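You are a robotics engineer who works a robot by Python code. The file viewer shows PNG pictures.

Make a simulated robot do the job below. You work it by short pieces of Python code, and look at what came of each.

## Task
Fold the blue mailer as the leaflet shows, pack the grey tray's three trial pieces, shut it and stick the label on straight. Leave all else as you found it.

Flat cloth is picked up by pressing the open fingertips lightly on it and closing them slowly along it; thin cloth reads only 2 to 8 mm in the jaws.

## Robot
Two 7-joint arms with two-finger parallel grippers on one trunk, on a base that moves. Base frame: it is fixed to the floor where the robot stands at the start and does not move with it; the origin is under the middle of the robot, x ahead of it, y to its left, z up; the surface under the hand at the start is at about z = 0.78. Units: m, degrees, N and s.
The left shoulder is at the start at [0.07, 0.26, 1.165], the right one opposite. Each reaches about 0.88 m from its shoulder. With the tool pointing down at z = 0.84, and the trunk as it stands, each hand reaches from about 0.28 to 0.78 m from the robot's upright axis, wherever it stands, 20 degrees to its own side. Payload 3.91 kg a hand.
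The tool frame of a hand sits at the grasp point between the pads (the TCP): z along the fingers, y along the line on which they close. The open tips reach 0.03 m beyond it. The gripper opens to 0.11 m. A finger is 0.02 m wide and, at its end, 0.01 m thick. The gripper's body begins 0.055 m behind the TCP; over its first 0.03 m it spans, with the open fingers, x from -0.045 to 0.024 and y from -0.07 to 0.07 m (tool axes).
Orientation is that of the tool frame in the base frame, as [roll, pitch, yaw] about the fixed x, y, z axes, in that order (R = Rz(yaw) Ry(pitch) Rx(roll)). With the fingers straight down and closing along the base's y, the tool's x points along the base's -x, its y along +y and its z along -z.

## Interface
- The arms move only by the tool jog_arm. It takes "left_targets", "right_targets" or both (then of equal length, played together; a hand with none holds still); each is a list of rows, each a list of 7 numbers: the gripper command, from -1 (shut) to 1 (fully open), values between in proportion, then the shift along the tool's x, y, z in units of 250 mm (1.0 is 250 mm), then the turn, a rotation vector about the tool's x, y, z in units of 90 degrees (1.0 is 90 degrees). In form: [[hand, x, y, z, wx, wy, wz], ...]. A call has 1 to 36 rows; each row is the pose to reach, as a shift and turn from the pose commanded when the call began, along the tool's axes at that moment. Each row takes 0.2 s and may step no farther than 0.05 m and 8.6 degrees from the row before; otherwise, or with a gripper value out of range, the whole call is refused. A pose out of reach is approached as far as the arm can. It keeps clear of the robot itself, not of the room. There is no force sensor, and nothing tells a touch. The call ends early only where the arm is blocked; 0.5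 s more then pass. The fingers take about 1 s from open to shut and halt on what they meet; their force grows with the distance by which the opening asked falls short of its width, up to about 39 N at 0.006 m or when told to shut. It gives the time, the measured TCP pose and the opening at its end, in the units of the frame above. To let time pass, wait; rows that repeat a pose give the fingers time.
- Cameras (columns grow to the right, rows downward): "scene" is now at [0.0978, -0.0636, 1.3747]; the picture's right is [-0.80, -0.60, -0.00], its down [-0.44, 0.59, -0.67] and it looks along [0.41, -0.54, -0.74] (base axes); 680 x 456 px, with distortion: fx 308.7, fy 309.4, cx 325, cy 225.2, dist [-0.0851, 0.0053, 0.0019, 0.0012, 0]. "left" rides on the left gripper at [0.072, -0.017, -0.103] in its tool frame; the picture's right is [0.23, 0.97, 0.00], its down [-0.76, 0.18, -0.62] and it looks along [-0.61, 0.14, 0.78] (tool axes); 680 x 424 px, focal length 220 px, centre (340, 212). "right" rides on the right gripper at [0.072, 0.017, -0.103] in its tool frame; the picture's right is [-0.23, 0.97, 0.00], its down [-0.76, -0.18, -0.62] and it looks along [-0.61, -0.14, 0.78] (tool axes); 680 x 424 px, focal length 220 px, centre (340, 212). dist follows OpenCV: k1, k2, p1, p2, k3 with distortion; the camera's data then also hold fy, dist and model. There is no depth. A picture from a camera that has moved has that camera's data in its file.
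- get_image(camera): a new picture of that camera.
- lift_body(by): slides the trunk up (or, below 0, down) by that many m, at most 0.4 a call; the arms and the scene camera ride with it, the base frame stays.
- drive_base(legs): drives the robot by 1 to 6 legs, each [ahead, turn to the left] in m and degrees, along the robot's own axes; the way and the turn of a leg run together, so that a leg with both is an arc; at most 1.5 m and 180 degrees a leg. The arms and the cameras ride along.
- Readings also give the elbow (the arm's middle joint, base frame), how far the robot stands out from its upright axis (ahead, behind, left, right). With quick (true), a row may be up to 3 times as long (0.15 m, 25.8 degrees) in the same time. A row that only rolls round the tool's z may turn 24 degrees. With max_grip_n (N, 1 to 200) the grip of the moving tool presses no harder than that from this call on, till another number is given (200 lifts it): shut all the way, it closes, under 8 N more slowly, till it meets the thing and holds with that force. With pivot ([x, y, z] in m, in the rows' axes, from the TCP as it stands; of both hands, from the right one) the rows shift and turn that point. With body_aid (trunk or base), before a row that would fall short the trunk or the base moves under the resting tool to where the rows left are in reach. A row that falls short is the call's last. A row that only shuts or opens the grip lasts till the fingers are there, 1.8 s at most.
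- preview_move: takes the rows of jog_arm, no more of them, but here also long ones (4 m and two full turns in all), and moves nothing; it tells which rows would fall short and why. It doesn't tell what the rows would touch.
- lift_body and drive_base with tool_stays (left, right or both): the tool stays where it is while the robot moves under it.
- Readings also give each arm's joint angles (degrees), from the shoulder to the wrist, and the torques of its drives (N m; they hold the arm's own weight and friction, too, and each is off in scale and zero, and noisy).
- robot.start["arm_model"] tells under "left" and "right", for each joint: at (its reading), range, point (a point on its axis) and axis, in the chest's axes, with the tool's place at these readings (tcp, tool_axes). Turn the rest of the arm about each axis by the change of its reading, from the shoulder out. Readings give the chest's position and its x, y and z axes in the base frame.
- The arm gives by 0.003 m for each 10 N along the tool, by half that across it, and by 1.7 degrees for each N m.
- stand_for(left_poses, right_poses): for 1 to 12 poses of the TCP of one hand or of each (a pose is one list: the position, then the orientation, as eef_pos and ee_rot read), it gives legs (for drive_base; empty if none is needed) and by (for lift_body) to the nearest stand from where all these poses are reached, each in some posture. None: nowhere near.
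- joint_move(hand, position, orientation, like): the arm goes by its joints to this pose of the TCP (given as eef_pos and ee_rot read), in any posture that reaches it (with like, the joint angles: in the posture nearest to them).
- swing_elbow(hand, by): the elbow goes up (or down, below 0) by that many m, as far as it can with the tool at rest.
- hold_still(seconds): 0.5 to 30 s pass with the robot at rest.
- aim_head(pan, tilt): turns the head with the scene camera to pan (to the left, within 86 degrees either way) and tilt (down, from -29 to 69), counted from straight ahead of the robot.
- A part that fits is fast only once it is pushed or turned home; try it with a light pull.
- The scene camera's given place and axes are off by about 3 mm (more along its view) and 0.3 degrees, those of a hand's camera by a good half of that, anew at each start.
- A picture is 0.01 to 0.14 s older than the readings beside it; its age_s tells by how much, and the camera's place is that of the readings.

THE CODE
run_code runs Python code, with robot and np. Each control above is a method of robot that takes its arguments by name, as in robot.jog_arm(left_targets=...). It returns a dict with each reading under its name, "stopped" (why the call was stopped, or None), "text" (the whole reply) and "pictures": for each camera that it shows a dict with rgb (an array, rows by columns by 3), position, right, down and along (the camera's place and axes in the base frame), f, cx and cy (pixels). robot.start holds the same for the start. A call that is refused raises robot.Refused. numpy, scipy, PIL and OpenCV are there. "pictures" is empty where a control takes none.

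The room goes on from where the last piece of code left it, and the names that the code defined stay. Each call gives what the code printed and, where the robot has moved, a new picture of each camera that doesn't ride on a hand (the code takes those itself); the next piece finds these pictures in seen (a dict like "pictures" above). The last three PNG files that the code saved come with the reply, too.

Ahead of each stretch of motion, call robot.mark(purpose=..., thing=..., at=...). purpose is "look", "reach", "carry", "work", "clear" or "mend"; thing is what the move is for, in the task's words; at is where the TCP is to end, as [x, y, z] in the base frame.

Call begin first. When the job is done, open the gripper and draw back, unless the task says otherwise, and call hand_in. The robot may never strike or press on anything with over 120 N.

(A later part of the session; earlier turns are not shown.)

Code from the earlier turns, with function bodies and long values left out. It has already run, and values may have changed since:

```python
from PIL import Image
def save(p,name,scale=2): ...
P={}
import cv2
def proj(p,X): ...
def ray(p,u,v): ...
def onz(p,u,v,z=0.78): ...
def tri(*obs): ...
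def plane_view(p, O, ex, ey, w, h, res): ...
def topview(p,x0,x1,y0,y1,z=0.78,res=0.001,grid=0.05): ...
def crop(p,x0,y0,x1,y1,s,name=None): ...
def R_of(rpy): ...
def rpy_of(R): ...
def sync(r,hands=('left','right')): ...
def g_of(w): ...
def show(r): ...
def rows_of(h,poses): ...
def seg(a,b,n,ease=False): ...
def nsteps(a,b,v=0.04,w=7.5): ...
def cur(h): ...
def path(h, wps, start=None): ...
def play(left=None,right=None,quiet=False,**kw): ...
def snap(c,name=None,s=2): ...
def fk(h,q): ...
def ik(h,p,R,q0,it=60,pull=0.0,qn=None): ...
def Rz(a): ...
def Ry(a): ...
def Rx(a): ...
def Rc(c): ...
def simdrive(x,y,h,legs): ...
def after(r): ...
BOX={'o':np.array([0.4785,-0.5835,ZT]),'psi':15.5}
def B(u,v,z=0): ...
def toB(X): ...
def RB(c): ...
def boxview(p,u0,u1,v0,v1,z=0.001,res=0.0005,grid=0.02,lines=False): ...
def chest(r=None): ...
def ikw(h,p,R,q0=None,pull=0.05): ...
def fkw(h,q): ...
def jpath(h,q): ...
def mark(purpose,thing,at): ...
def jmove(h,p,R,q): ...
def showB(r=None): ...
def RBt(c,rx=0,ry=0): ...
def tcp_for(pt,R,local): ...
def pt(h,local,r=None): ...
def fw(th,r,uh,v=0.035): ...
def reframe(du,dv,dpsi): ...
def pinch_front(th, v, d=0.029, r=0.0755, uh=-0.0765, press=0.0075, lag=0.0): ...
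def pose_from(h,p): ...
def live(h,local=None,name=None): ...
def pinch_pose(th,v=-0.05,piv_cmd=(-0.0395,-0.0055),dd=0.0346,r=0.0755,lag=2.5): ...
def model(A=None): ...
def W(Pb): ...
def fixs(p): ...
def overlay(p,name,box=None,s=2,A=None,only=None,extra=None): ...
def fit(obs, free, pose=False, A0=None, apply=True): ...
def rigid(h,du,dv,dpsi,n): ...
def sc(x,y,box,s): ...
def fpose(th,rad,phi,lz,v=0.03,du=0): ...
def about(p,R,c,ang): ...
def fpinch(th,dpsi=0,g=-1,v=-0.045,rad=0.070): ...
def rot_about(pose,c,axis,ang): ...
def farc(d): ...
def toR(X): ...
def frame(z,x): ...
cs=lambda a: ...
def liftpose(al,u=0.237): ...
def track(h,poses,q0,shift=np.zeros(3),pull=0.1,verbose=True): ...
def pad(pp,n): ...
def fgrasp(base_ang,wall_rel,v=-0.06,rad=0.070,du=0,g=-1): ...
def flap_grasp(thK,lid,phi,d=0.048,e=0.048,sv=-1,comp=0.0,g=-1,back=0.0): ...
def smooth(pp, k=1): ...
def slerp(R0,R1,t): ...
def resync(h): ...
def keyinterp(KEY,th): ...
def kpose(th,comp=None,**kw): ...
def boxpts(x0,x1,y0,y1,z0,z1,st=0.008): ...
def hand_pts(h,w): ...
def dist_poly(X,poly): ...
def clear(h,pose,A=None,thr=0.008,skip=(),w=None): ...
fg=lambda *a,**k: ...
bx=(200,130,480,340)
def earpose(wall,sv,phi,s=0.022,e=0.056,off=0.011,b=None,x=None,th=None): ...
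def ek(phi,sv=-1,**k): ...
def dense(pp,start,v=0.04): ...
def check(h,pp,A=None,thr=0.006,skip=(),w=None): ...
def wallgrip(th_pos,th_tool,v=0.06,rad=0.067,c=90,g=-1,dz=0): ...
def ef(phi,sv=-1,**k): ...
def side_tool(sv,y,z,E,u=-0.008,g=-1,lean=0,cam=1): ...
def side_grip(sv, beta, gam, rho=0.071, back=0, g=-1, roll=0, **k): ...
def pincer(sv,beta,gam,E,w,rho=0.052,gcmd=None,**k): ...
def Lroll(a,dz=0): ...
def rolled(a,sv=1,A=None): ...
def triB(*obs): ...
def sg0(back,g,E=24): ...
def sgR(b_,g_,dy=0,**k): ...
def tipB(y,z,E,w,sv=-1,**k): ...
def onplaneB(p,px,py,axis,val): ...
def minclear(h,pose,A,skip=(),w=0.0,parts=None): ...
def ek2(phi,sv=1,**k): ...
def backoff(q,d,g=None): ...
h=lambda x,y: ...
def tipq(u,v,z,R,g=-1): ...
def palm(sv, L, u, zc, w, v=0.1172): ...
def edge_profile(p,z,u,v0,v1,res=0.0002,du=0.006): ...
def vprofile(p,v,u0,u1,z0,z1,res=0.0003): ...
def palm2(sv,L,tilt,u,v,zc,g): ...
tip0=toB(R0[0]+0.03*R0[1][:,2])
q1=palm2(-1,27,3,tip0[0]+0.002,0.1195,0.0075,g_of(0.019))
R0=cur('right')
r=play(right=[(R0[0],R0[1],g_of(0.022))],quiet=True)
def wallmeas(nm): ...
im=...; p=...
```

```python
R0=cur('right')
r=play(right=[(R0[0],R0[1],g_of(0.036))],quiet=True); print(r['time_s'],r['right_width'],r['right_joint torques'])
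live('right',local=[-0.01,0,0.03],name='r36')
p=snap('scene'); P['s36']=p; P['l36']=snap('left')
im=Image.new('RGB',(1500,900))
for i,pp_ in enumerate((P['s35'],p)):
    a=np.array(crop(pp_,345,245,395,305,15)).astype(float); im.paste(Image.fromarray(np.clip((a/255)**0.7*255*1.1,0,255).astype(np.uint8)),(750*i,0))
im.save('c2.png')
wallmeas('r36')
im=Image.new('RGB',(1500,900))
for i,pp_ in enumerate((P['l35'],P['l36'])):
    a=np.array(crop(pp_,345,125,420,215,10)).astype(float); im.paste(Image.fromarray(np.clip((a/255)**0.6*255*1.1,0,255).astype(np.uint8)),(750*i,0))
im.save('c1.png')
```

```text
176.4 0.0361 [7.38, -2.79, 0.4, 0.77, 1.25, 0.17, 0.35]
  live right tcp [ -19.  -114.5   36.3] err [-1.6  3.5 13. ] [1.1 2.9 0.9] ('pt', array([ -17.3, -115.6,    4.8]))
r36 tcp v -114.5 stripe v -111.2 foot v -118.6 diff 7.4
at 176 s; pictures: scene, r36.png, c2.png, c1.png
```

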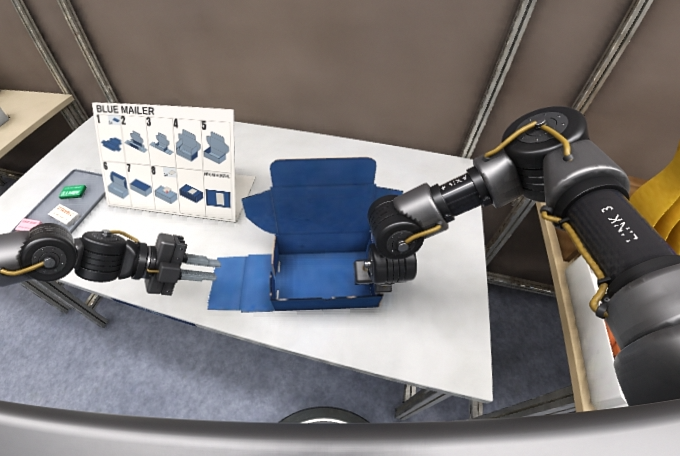

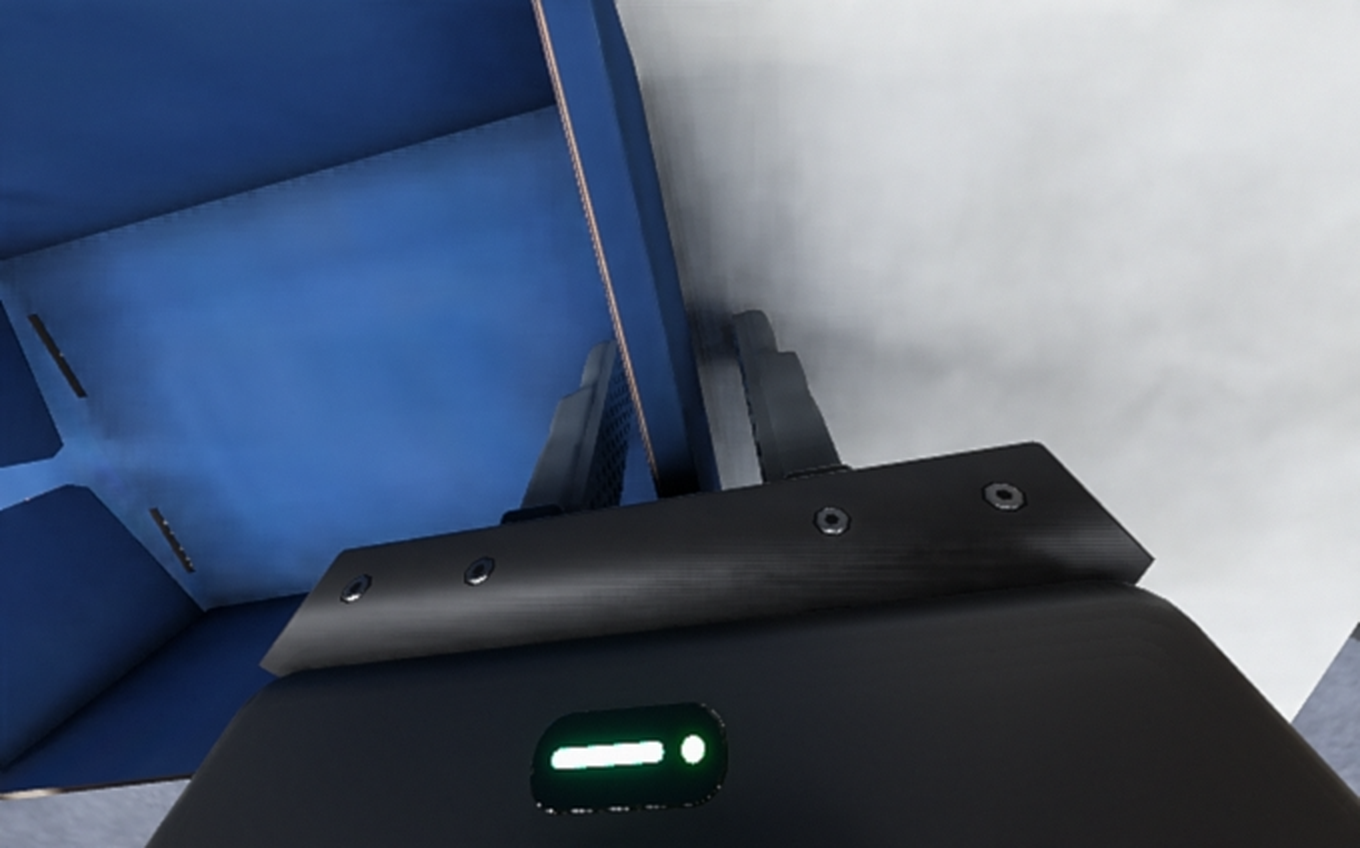

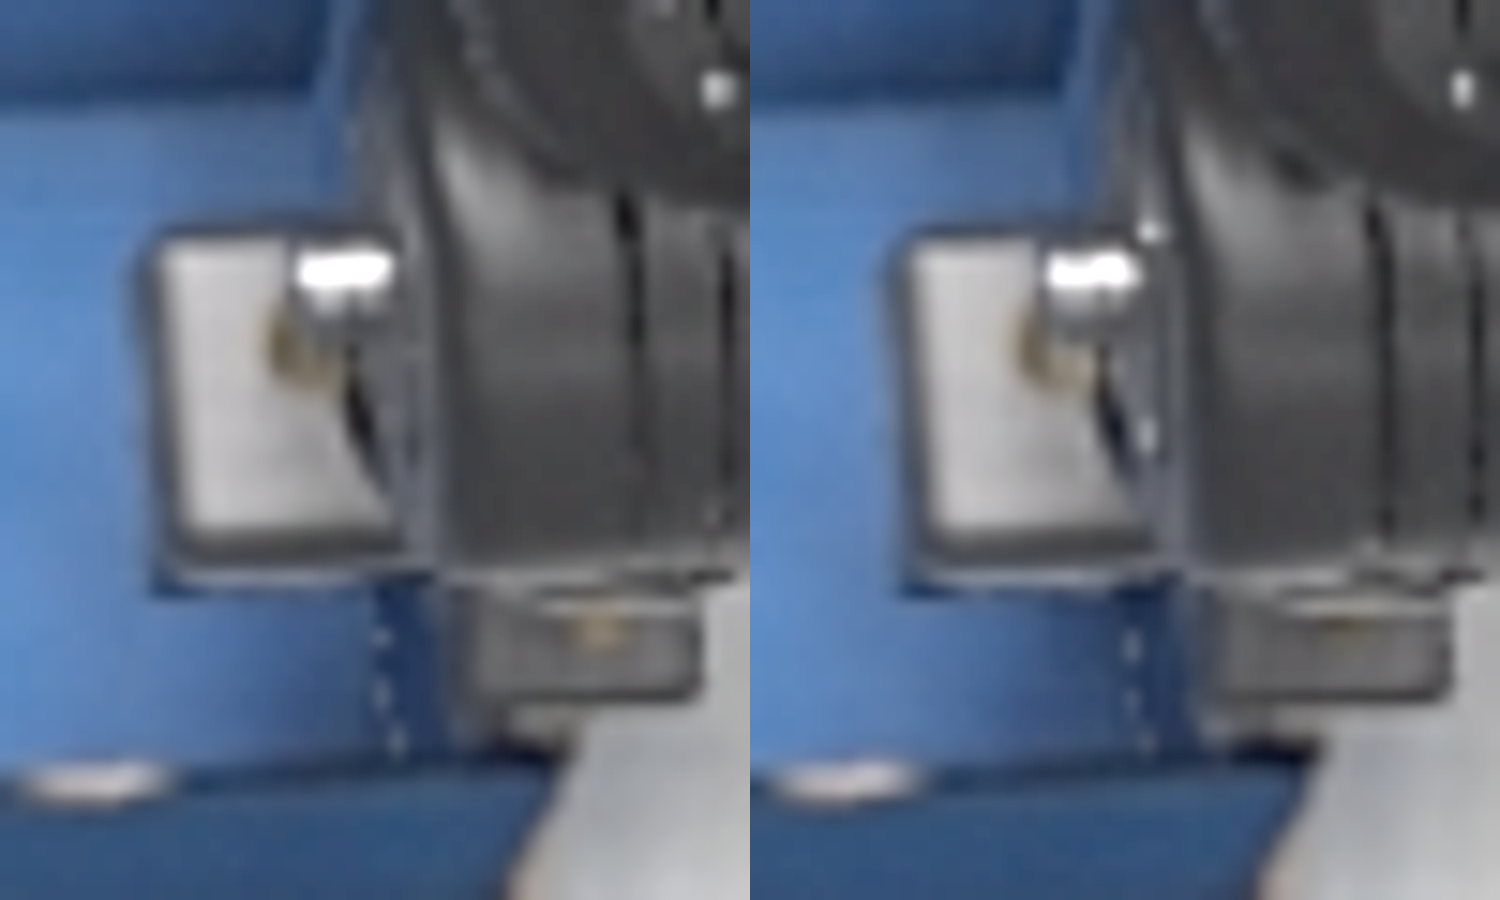

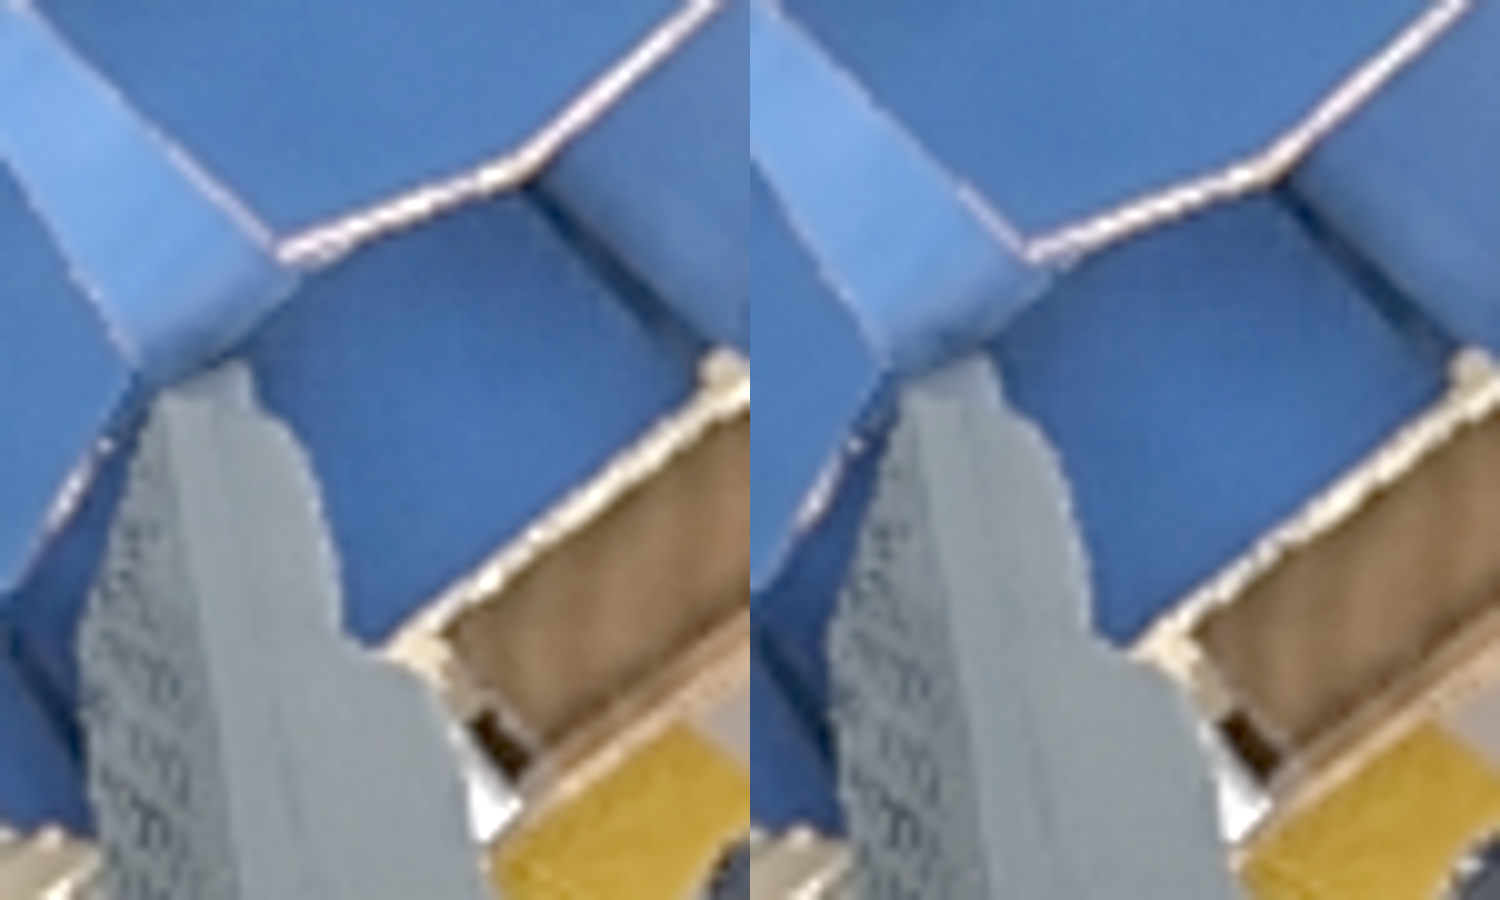

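```python
R0=cur('right')
r=play(right=[(R0[0],R0[1],-1)],quiet=True); print(r['time_s'],r['right_width'],r['right_joint torques'])
live('right',local=[-0.01,0,0.03])
P['s37']=snap('scene'); P['l37']=snap('left')
reframe(0,0.0025,0)
q1=(R0[0]+[0,0,0.004],R0[1],g_of(0.028))
q2=palm2(-1,20,0,-0.006,0.1195,0.016,g_of(0.028))
q3=palm2(-1,9,0,-0.005,0.1195,0.027,g_of(0.028))
r=play(right=[q1]+dense([q2,q3],q1,0.02),quiet=True); print(r['time_s'],r['right_width'],r['right_joint torques'])
live('right',local=[-0.01,0,0.03],name='r38')
p=snap('scene'); P['s38']=p; P['l38']=snap('left')
im=Image.new('RGB',(1500,900))
for i,pp_ in enumerate((P['s37'],p)):
    a=np.array(crop(pp_,345,245,395,305,15)).astype(float); im.paste(Image.fromarray(np.clip((a/255)**0.7*255*1.1,0,255).astype(np.uint8)),(750*i,0))
im.save('c2.png')
wallmeas('r38')
im=Image.new('RGB',(1500,900))
for i,pp_ in enumerate((P['l37'],P['l38'])):
    a=np.array(crop(pp_,345,125,420,215,10)).astype(float); im.paste(Image.fromarray(np.clip((a/255)**0.6*255*1.1,0,255).astype(np.uint8)),(750*i,0))
im.save('c1.png')
```

```text
177.2 0.0089 [9.18, -1.47, -0.98, 0.3, 0.25, -0.23, -0.27]
  live right tcp [ -20.2 -111.7   37.2] err [-2.8  6.3 13.9] [2.  3.2 0.7] ('pt', array([ -18.6, -112.3,    5.6]))
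178.8 0.0281 [25.25, -0.03, 7.23, 1.84, 0.02, -0.53, -0.04]
  live right tcp [  -7.8 -116.1   58.7] err [1.8 3.4 0.5] [0.2 0.  0.4] ('pt', array([ -13.1, -116.1,   27.5]))
r38 tcp v -116.1 stripe v -120.8 foot v -128.2 diff 7.4
at 179 s; pictures: scene, r38.png, c2.png, c1.png
```

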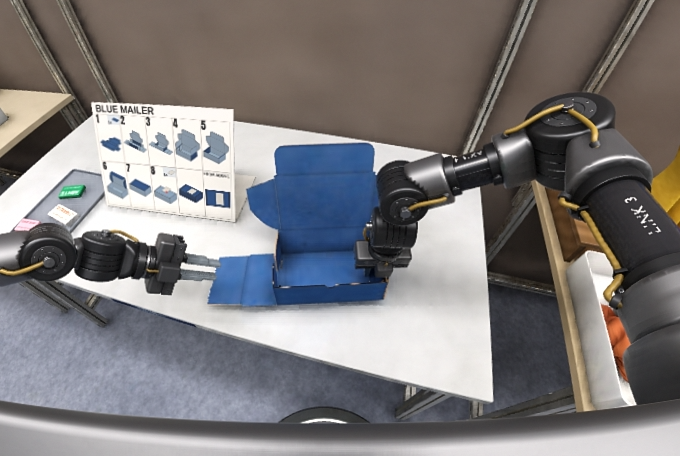

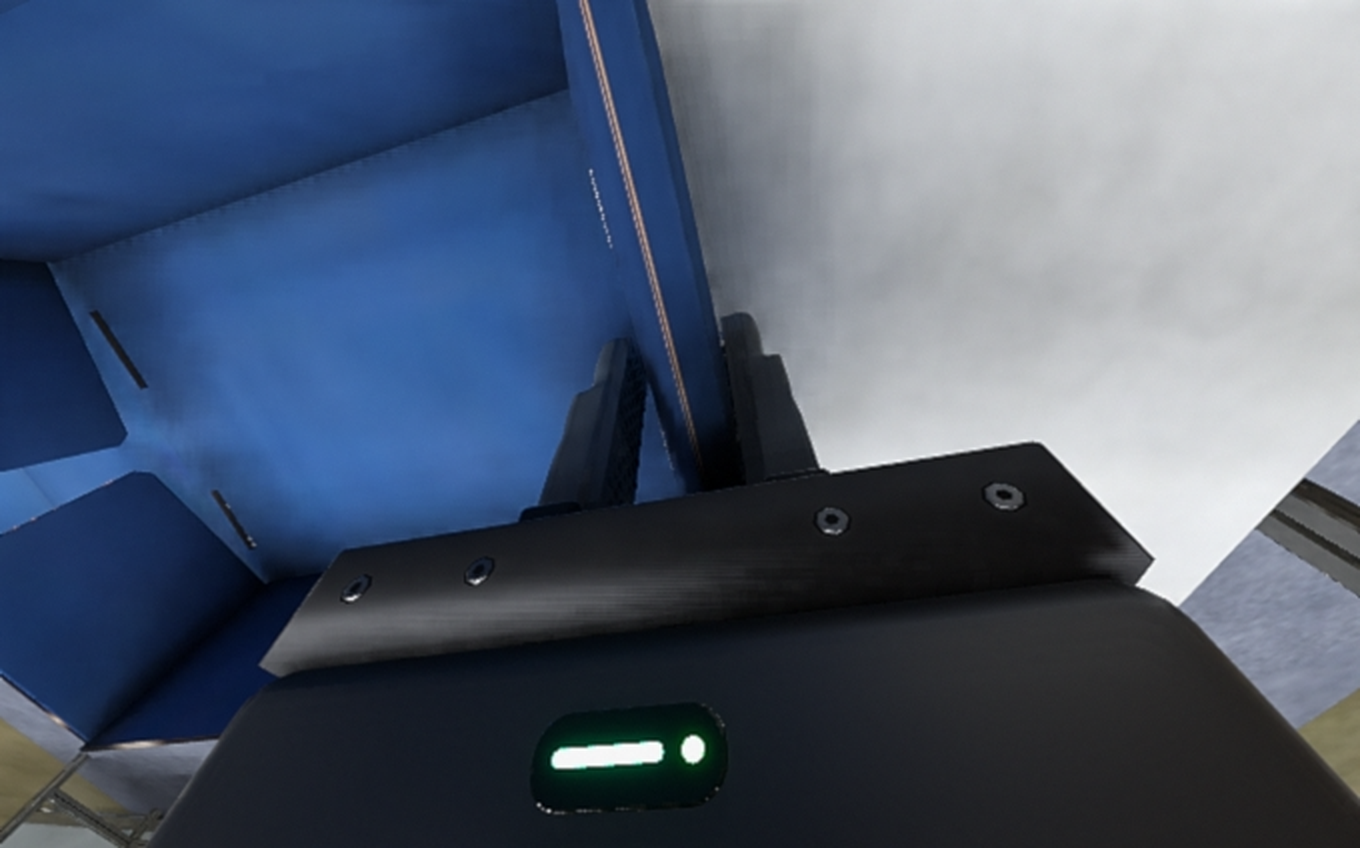

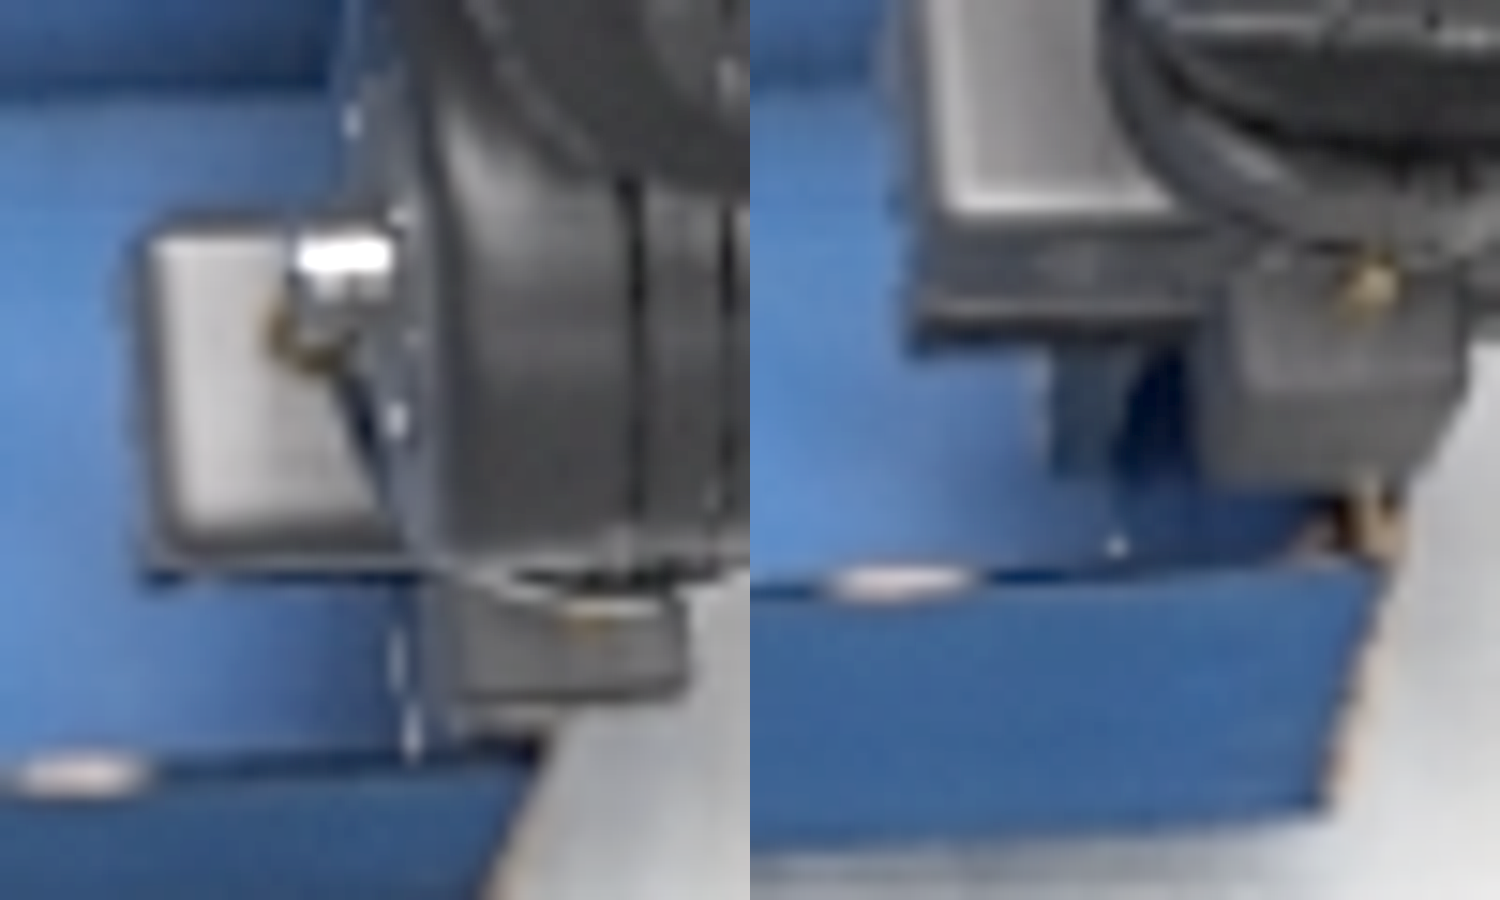

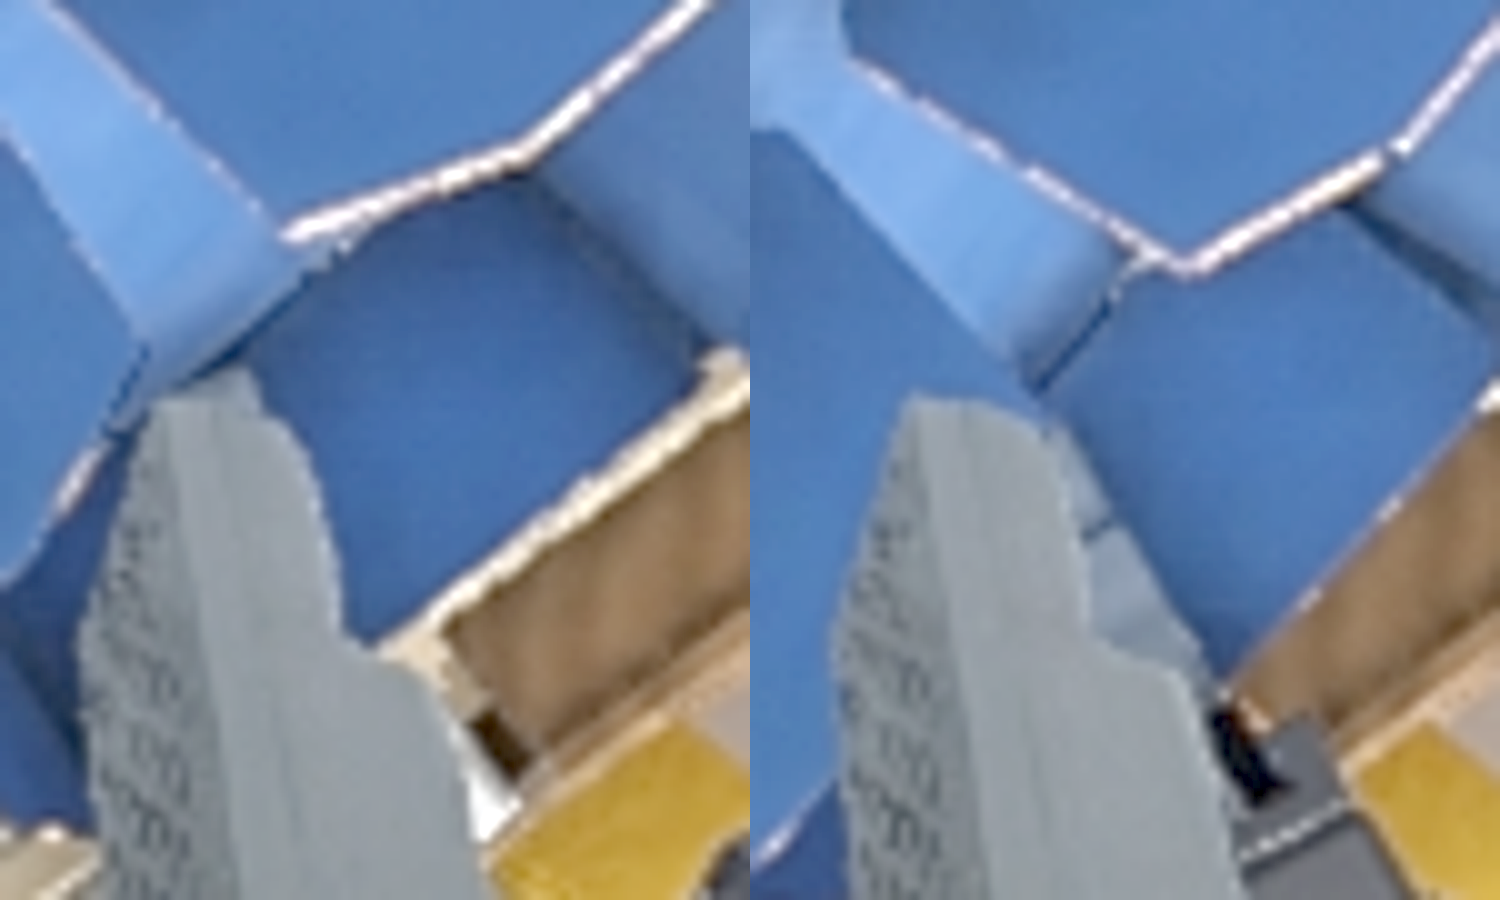

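```python
BOXnow=dict(o=BOX['o'].copy(),psi=BOX['psi'])
# frame as it was for l28
o28=np.array([0.42161726,-0.61762106,0.78])+Rz(14.3646)@np.array([0.001,0.002,0]); BOX['o']=o28; BOX['psi']=14.3646
im=boxview(P['l28'],-0.085,0.085,0.10,0.295,z=0.0023,res=0.00015,grid=0.01)
Image.fromarray(np.clip((im/255.)**0.75*255*1.1,0,255).astype(np.uint8)).save('c1.png')
im=boxview(P['l27'],-0.085,0.0,0.09,0.14,z=0.0023,res=0.0001,grid=0.01)
Image.fromarray(np.clip((im/255.)**0.6*255*1.2,0,255).astype(np.uint8)).save('c2.png')
BOX.update(BOXnow)
crop(P['l28'],160,20,240,120,11,'c3.png')
```

```text
at 179 s; pictures: c1.png, c2.png, c3.png
```

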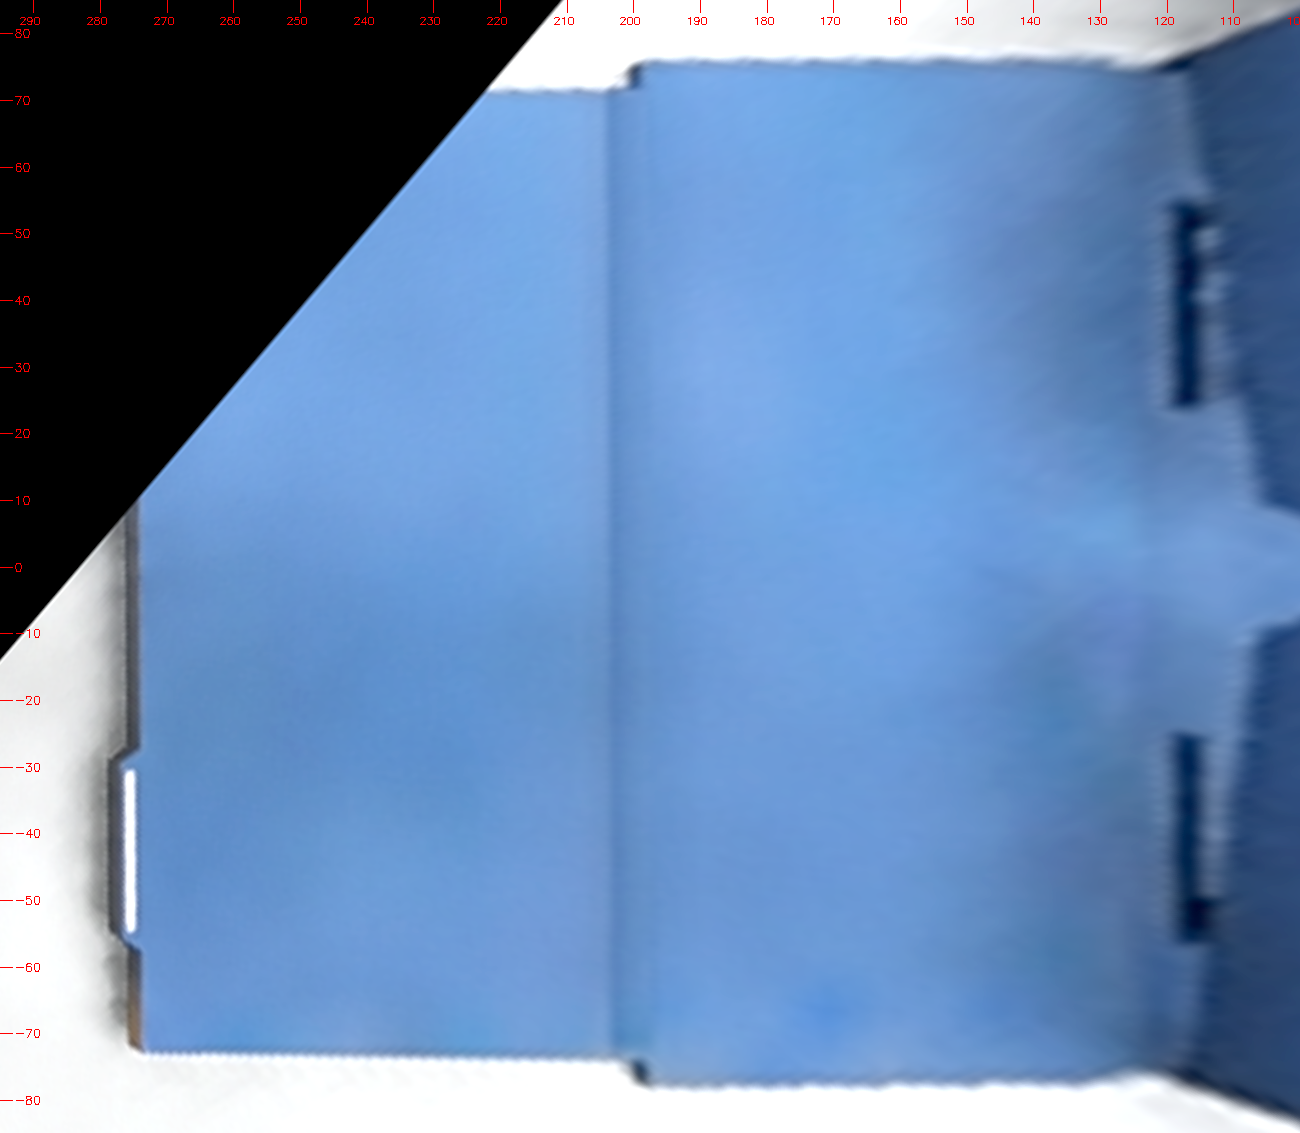

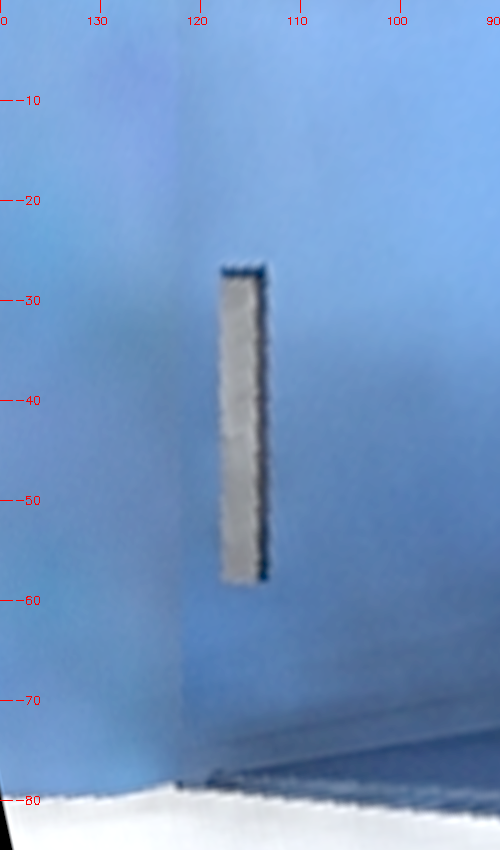

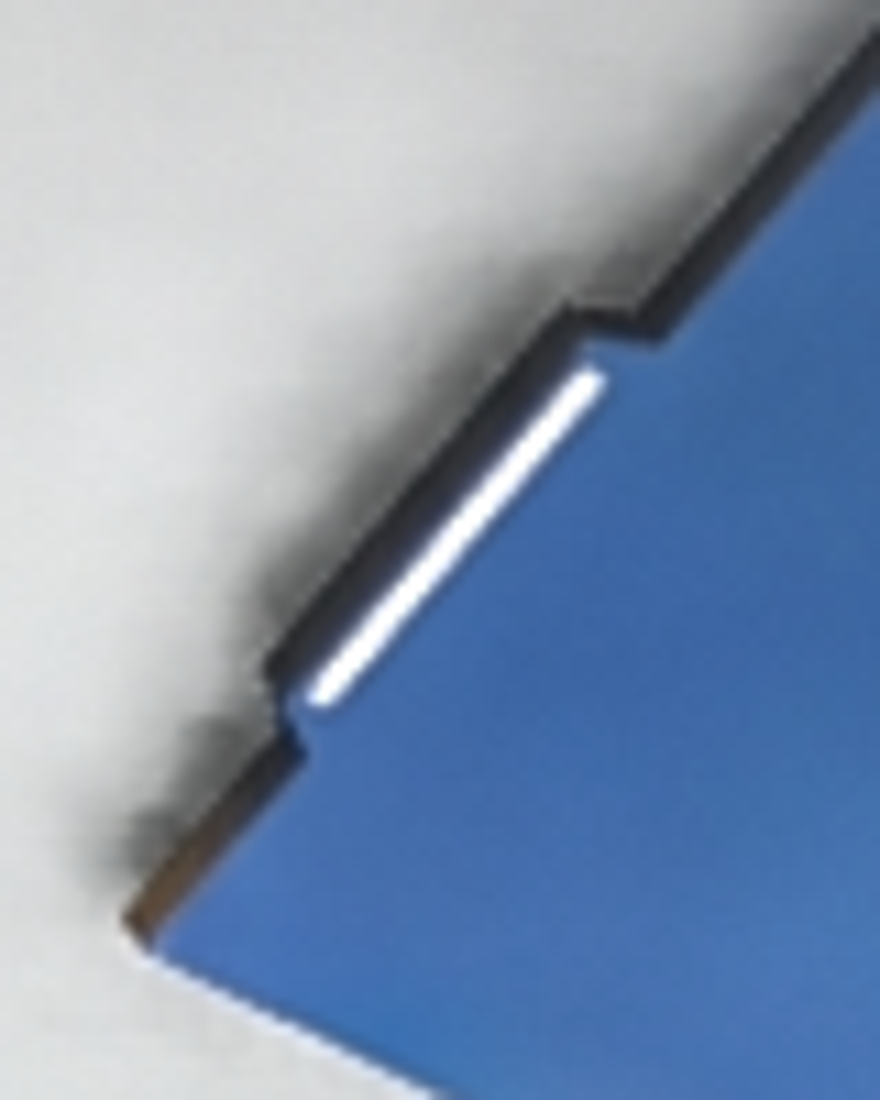

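```python
R0=cur('right')
q1=palm2(-1,27,0,-0.003,0.1195,0.013,g_of(0.028))
ppR=seg(R0,q1,4)
def earhold(w,dz=0,du=-0.002,dv=0,lean=38):
    c,s=cs(lean); R=frame([0,-s,-c],[0,c,-s])
    return tipq(du,0.1195+dv,0.0762+dz,R,g_of(w))
hov=backoff(earhold(0.072,dv=-0.005),0.035)
L0=cur('left')
ppL=smooth(path('left',[(B(-0.02,0.215,0.142),slerp(L0[1],hov[1],0.6),g_of(0.05)),hov]),1)
ppL=[L0]*2+ppL
for i,q in enumerate(ppL):
    d=minclear('left',q,{},w=(q[2]+1)*0.055); print(i,np.round(toB(q[0]+0.03*q[1][:,2])*1000),round(d[0]*1000),d[1])
mark('mend','right side wall of the blue mailer',q1[0])
r=play(left=ppL,right=ppR,quiet=True); print(r['time_s'],r['right_width'],r['right_joint torques'])
live('right',local=[-0.01,0,0.03],name='r39'); live('left',name='l39')
p=snap('scene'); P['s39']=p
wallmeas('r39')
overlay(P['r39'],'ov2.png'); overlay(P['l39'],'ov3.png'); overlay(p,'ov.png',bx,4.5)
```

```text
0 [-28. 234.  99.] 81 f-/iL
1 [-28. 234.  99.] 81 f-/iL
2 [-26. 227. 103.] 84 f-/iL
3 [-23. 219. 107.] 87 f-/iL
4 [-21. 211. 111.] 91 f-/iL
5 [-19. 203. 115.] 84 f+/fL
6 [-16. 192. 117.] 74 f+/fL
7 [-12. 176. 114.] 58 body/fL
8 [ -7. 156. 109.] 39 body/fL
9 [ -2. 136. 104.] 25 body/fL
181.3 0.0281 [23.41, -0.2, 6.6, 2.55, 0.19, -0.9, -0.11]
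  live right tcp [ -15.7 -116.3   43.7] err [-0.3  3.2 -1.1] [0.4 0.1 0.3] ('pt', array([ -12.5, -116.1,   12.3]))
  live left tcp [ -1.4 154.9 127. ] err [ 0.6  0.4 -0.4] [-0.2 -0.   0.1] 
r39 tcp v -116.3 stripe v -123.0 foot v -128.8 diff 5.8
at 181 s; pictures: scene, ov2.png, ov3.png, ov.png
```

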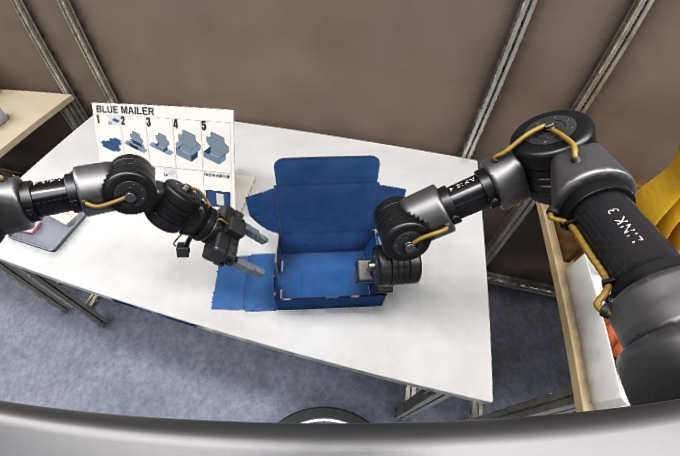

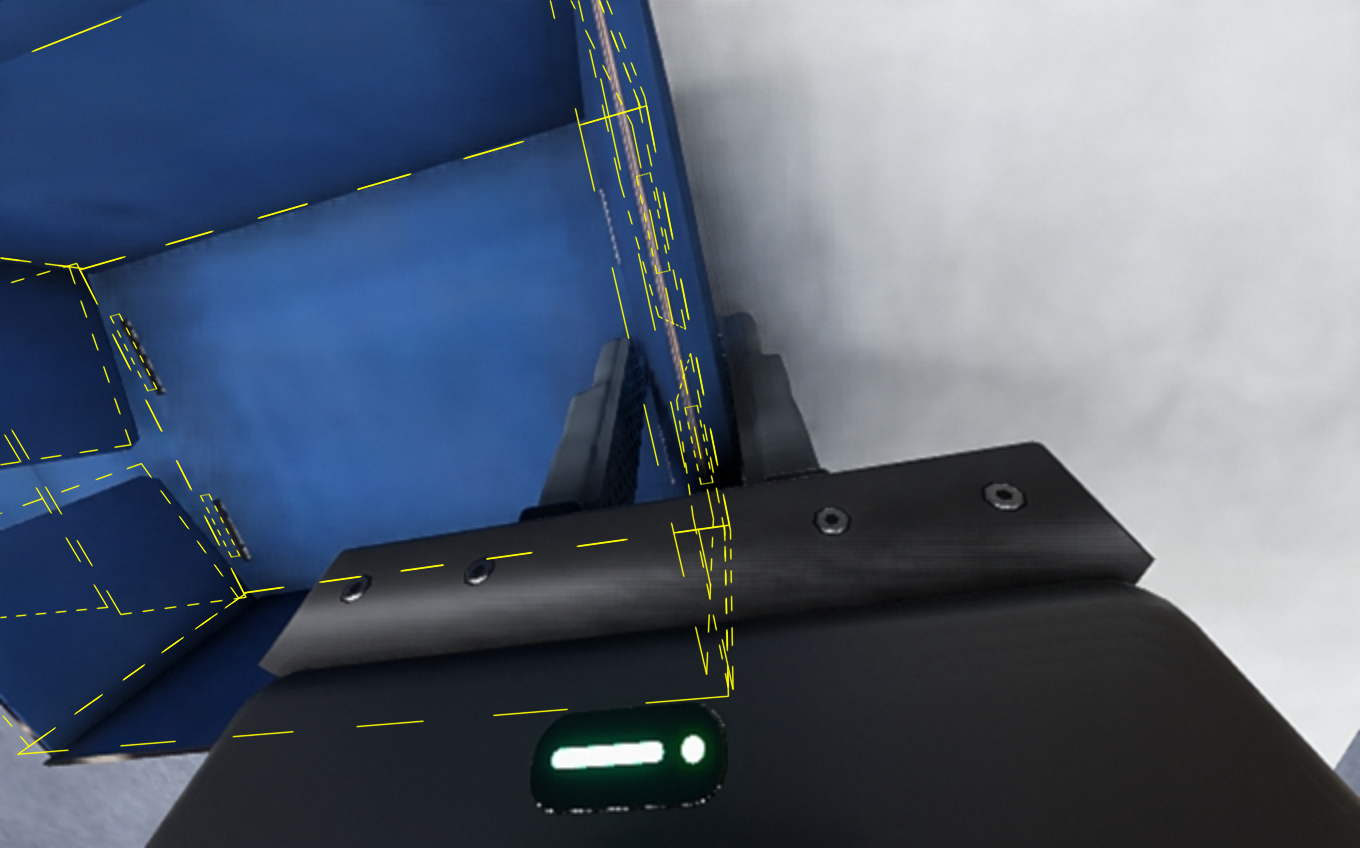

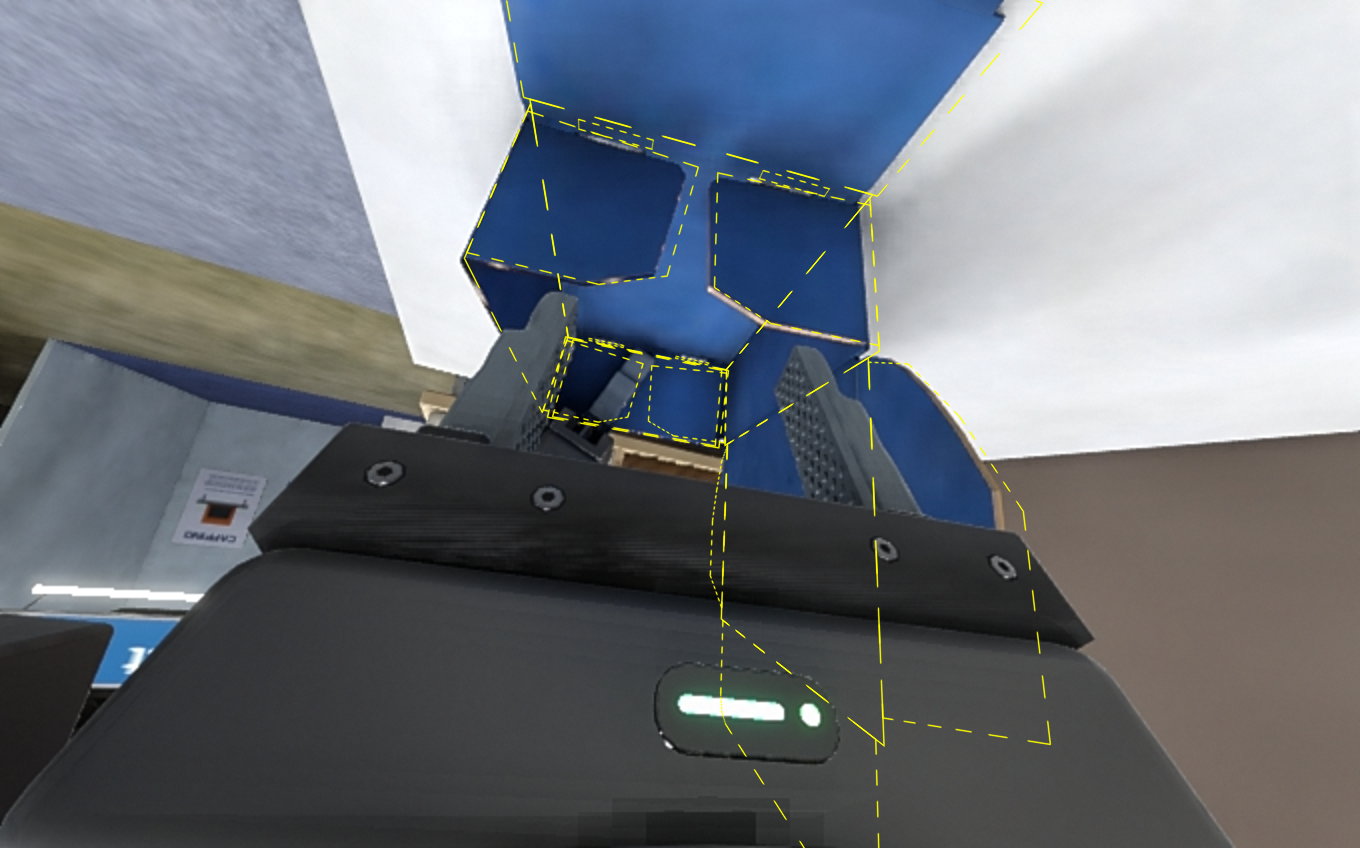

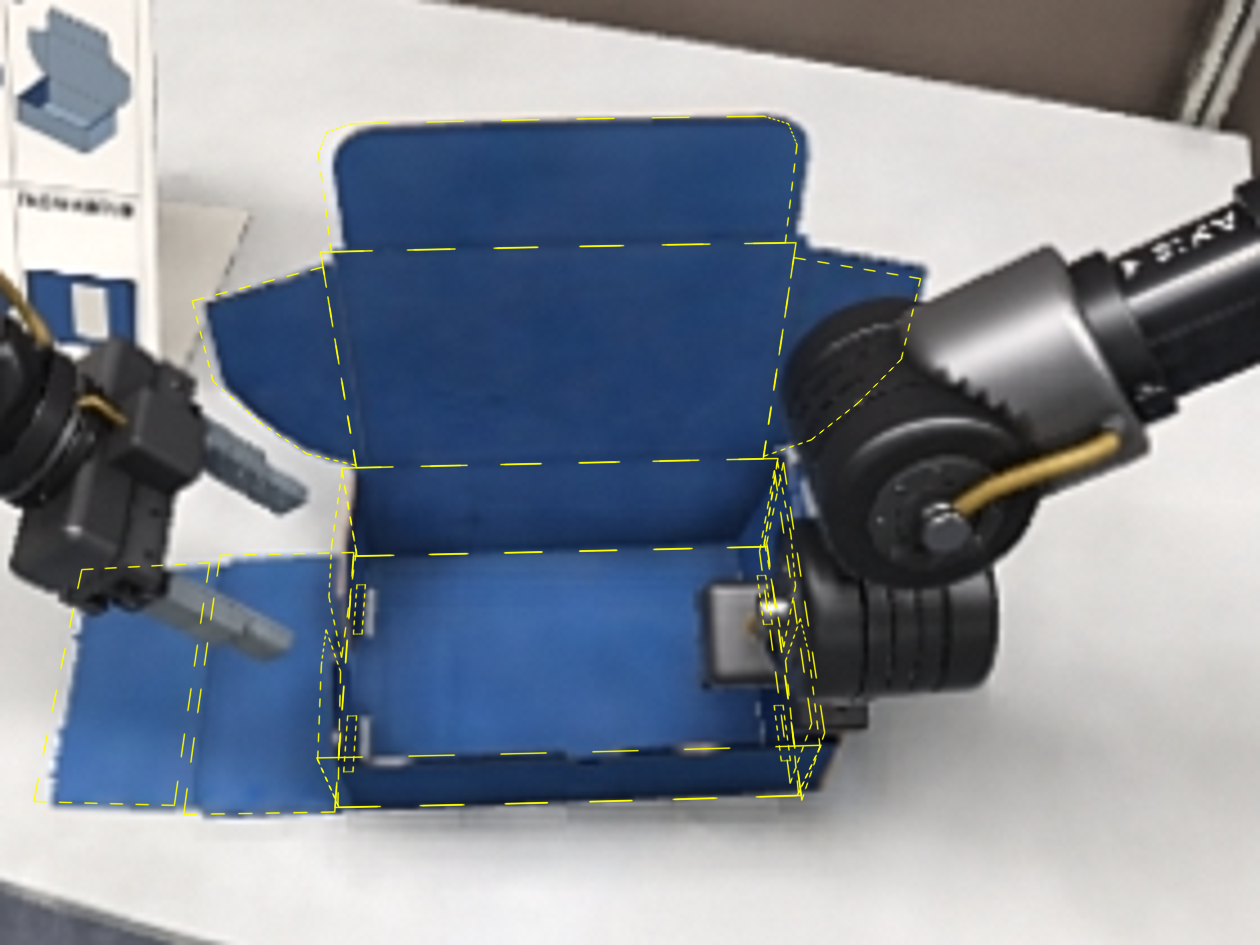

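```python
reframe(0,-0.007,0)
l,rr,s=P['l39'],P['r39'],P['s39']
h=lambda x,y:(x/2-0.25,y/2-0.25)
crop(l,215,30,455,230,5.5,'c1.png')
obs=[(rr,'slot11','c',*h(143,353)),(rr,'slot1-1','c',*h(232,529)),(s,'slot11','c',*sc(369,612,bx,4.5)),
     (s,'lid',1,*sc(334,252,bx,4.5)),(s,'lid',2,*sc(803,238,bx,4.5)),(l,'F',1,*h(463,259)),(l,'K',1,*h(869,351)),(rr,'F',1,*h(48,764)),
     (l,'eKL',2,*h(709,290)),(l,'eKL',1,*h(713,183)),(l,'eKL',3,*h(764,324)),(l,'eFL',2,*h(656,275)),(l,'eFL',3,*h(598,283)),(l,'eFL',1,*h(686,172)),(s,'base',2,*sc(815,790,bx,4.5))]
fit(obs,['F','K','eKL','eFL'],pose=True)
Uax=Rz(BOX['psi'])[:,0]; Vax=Rz(BOX['psi'])[:,1]
wallmeas('r39')
M=model(); print(np.round(M['eFL'][3]*1000,1),np.round(M['eKL'][3]*1000,1))
for nm,a,b in (('back ear corner',(l,*h(764,324)),None),):
    print(onplaneB(l,*h(764,324),1,M['eKL'][3][1]),onplaneB(l,*h(598,283),1,M['eFL'][3][1]))
overlay(l,'ov3.png',(215,30,455,230),5.5)
```

```text
{'F': np.float64(83.3), 'K': np.float64(83.9), 'eKL': np.float64(86.6), 'eFL': np.float64(84.2), 'du': np.float64(0.5), 'dv': np.float64(1.3), 'dpsi': np.float64(1.2)} res [ 0.9  0.9  0.7 -0.8 -0.2 -0.  -1.2  0.2 -0.1 -0.3 -1.1  3.9  0.5  1.2
 -3.5 -2.1 -0.6  0.9 -1.2 -2.  -0.3  1.4  0.4  1.3 -4.8  2.4  2.4 -1.3
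 -0.1 -0.1]
r39 tcp v -110.2 stripe v -117.6 foot v -124.0 diff 6.4
[-36.2 123.   76.7] [ 35.3 120.9  76.3]
[ 35.5 120.9  75. ] [-33.  123.   73.8]
at 181 s; pictures: c1.png, ov3.png
```

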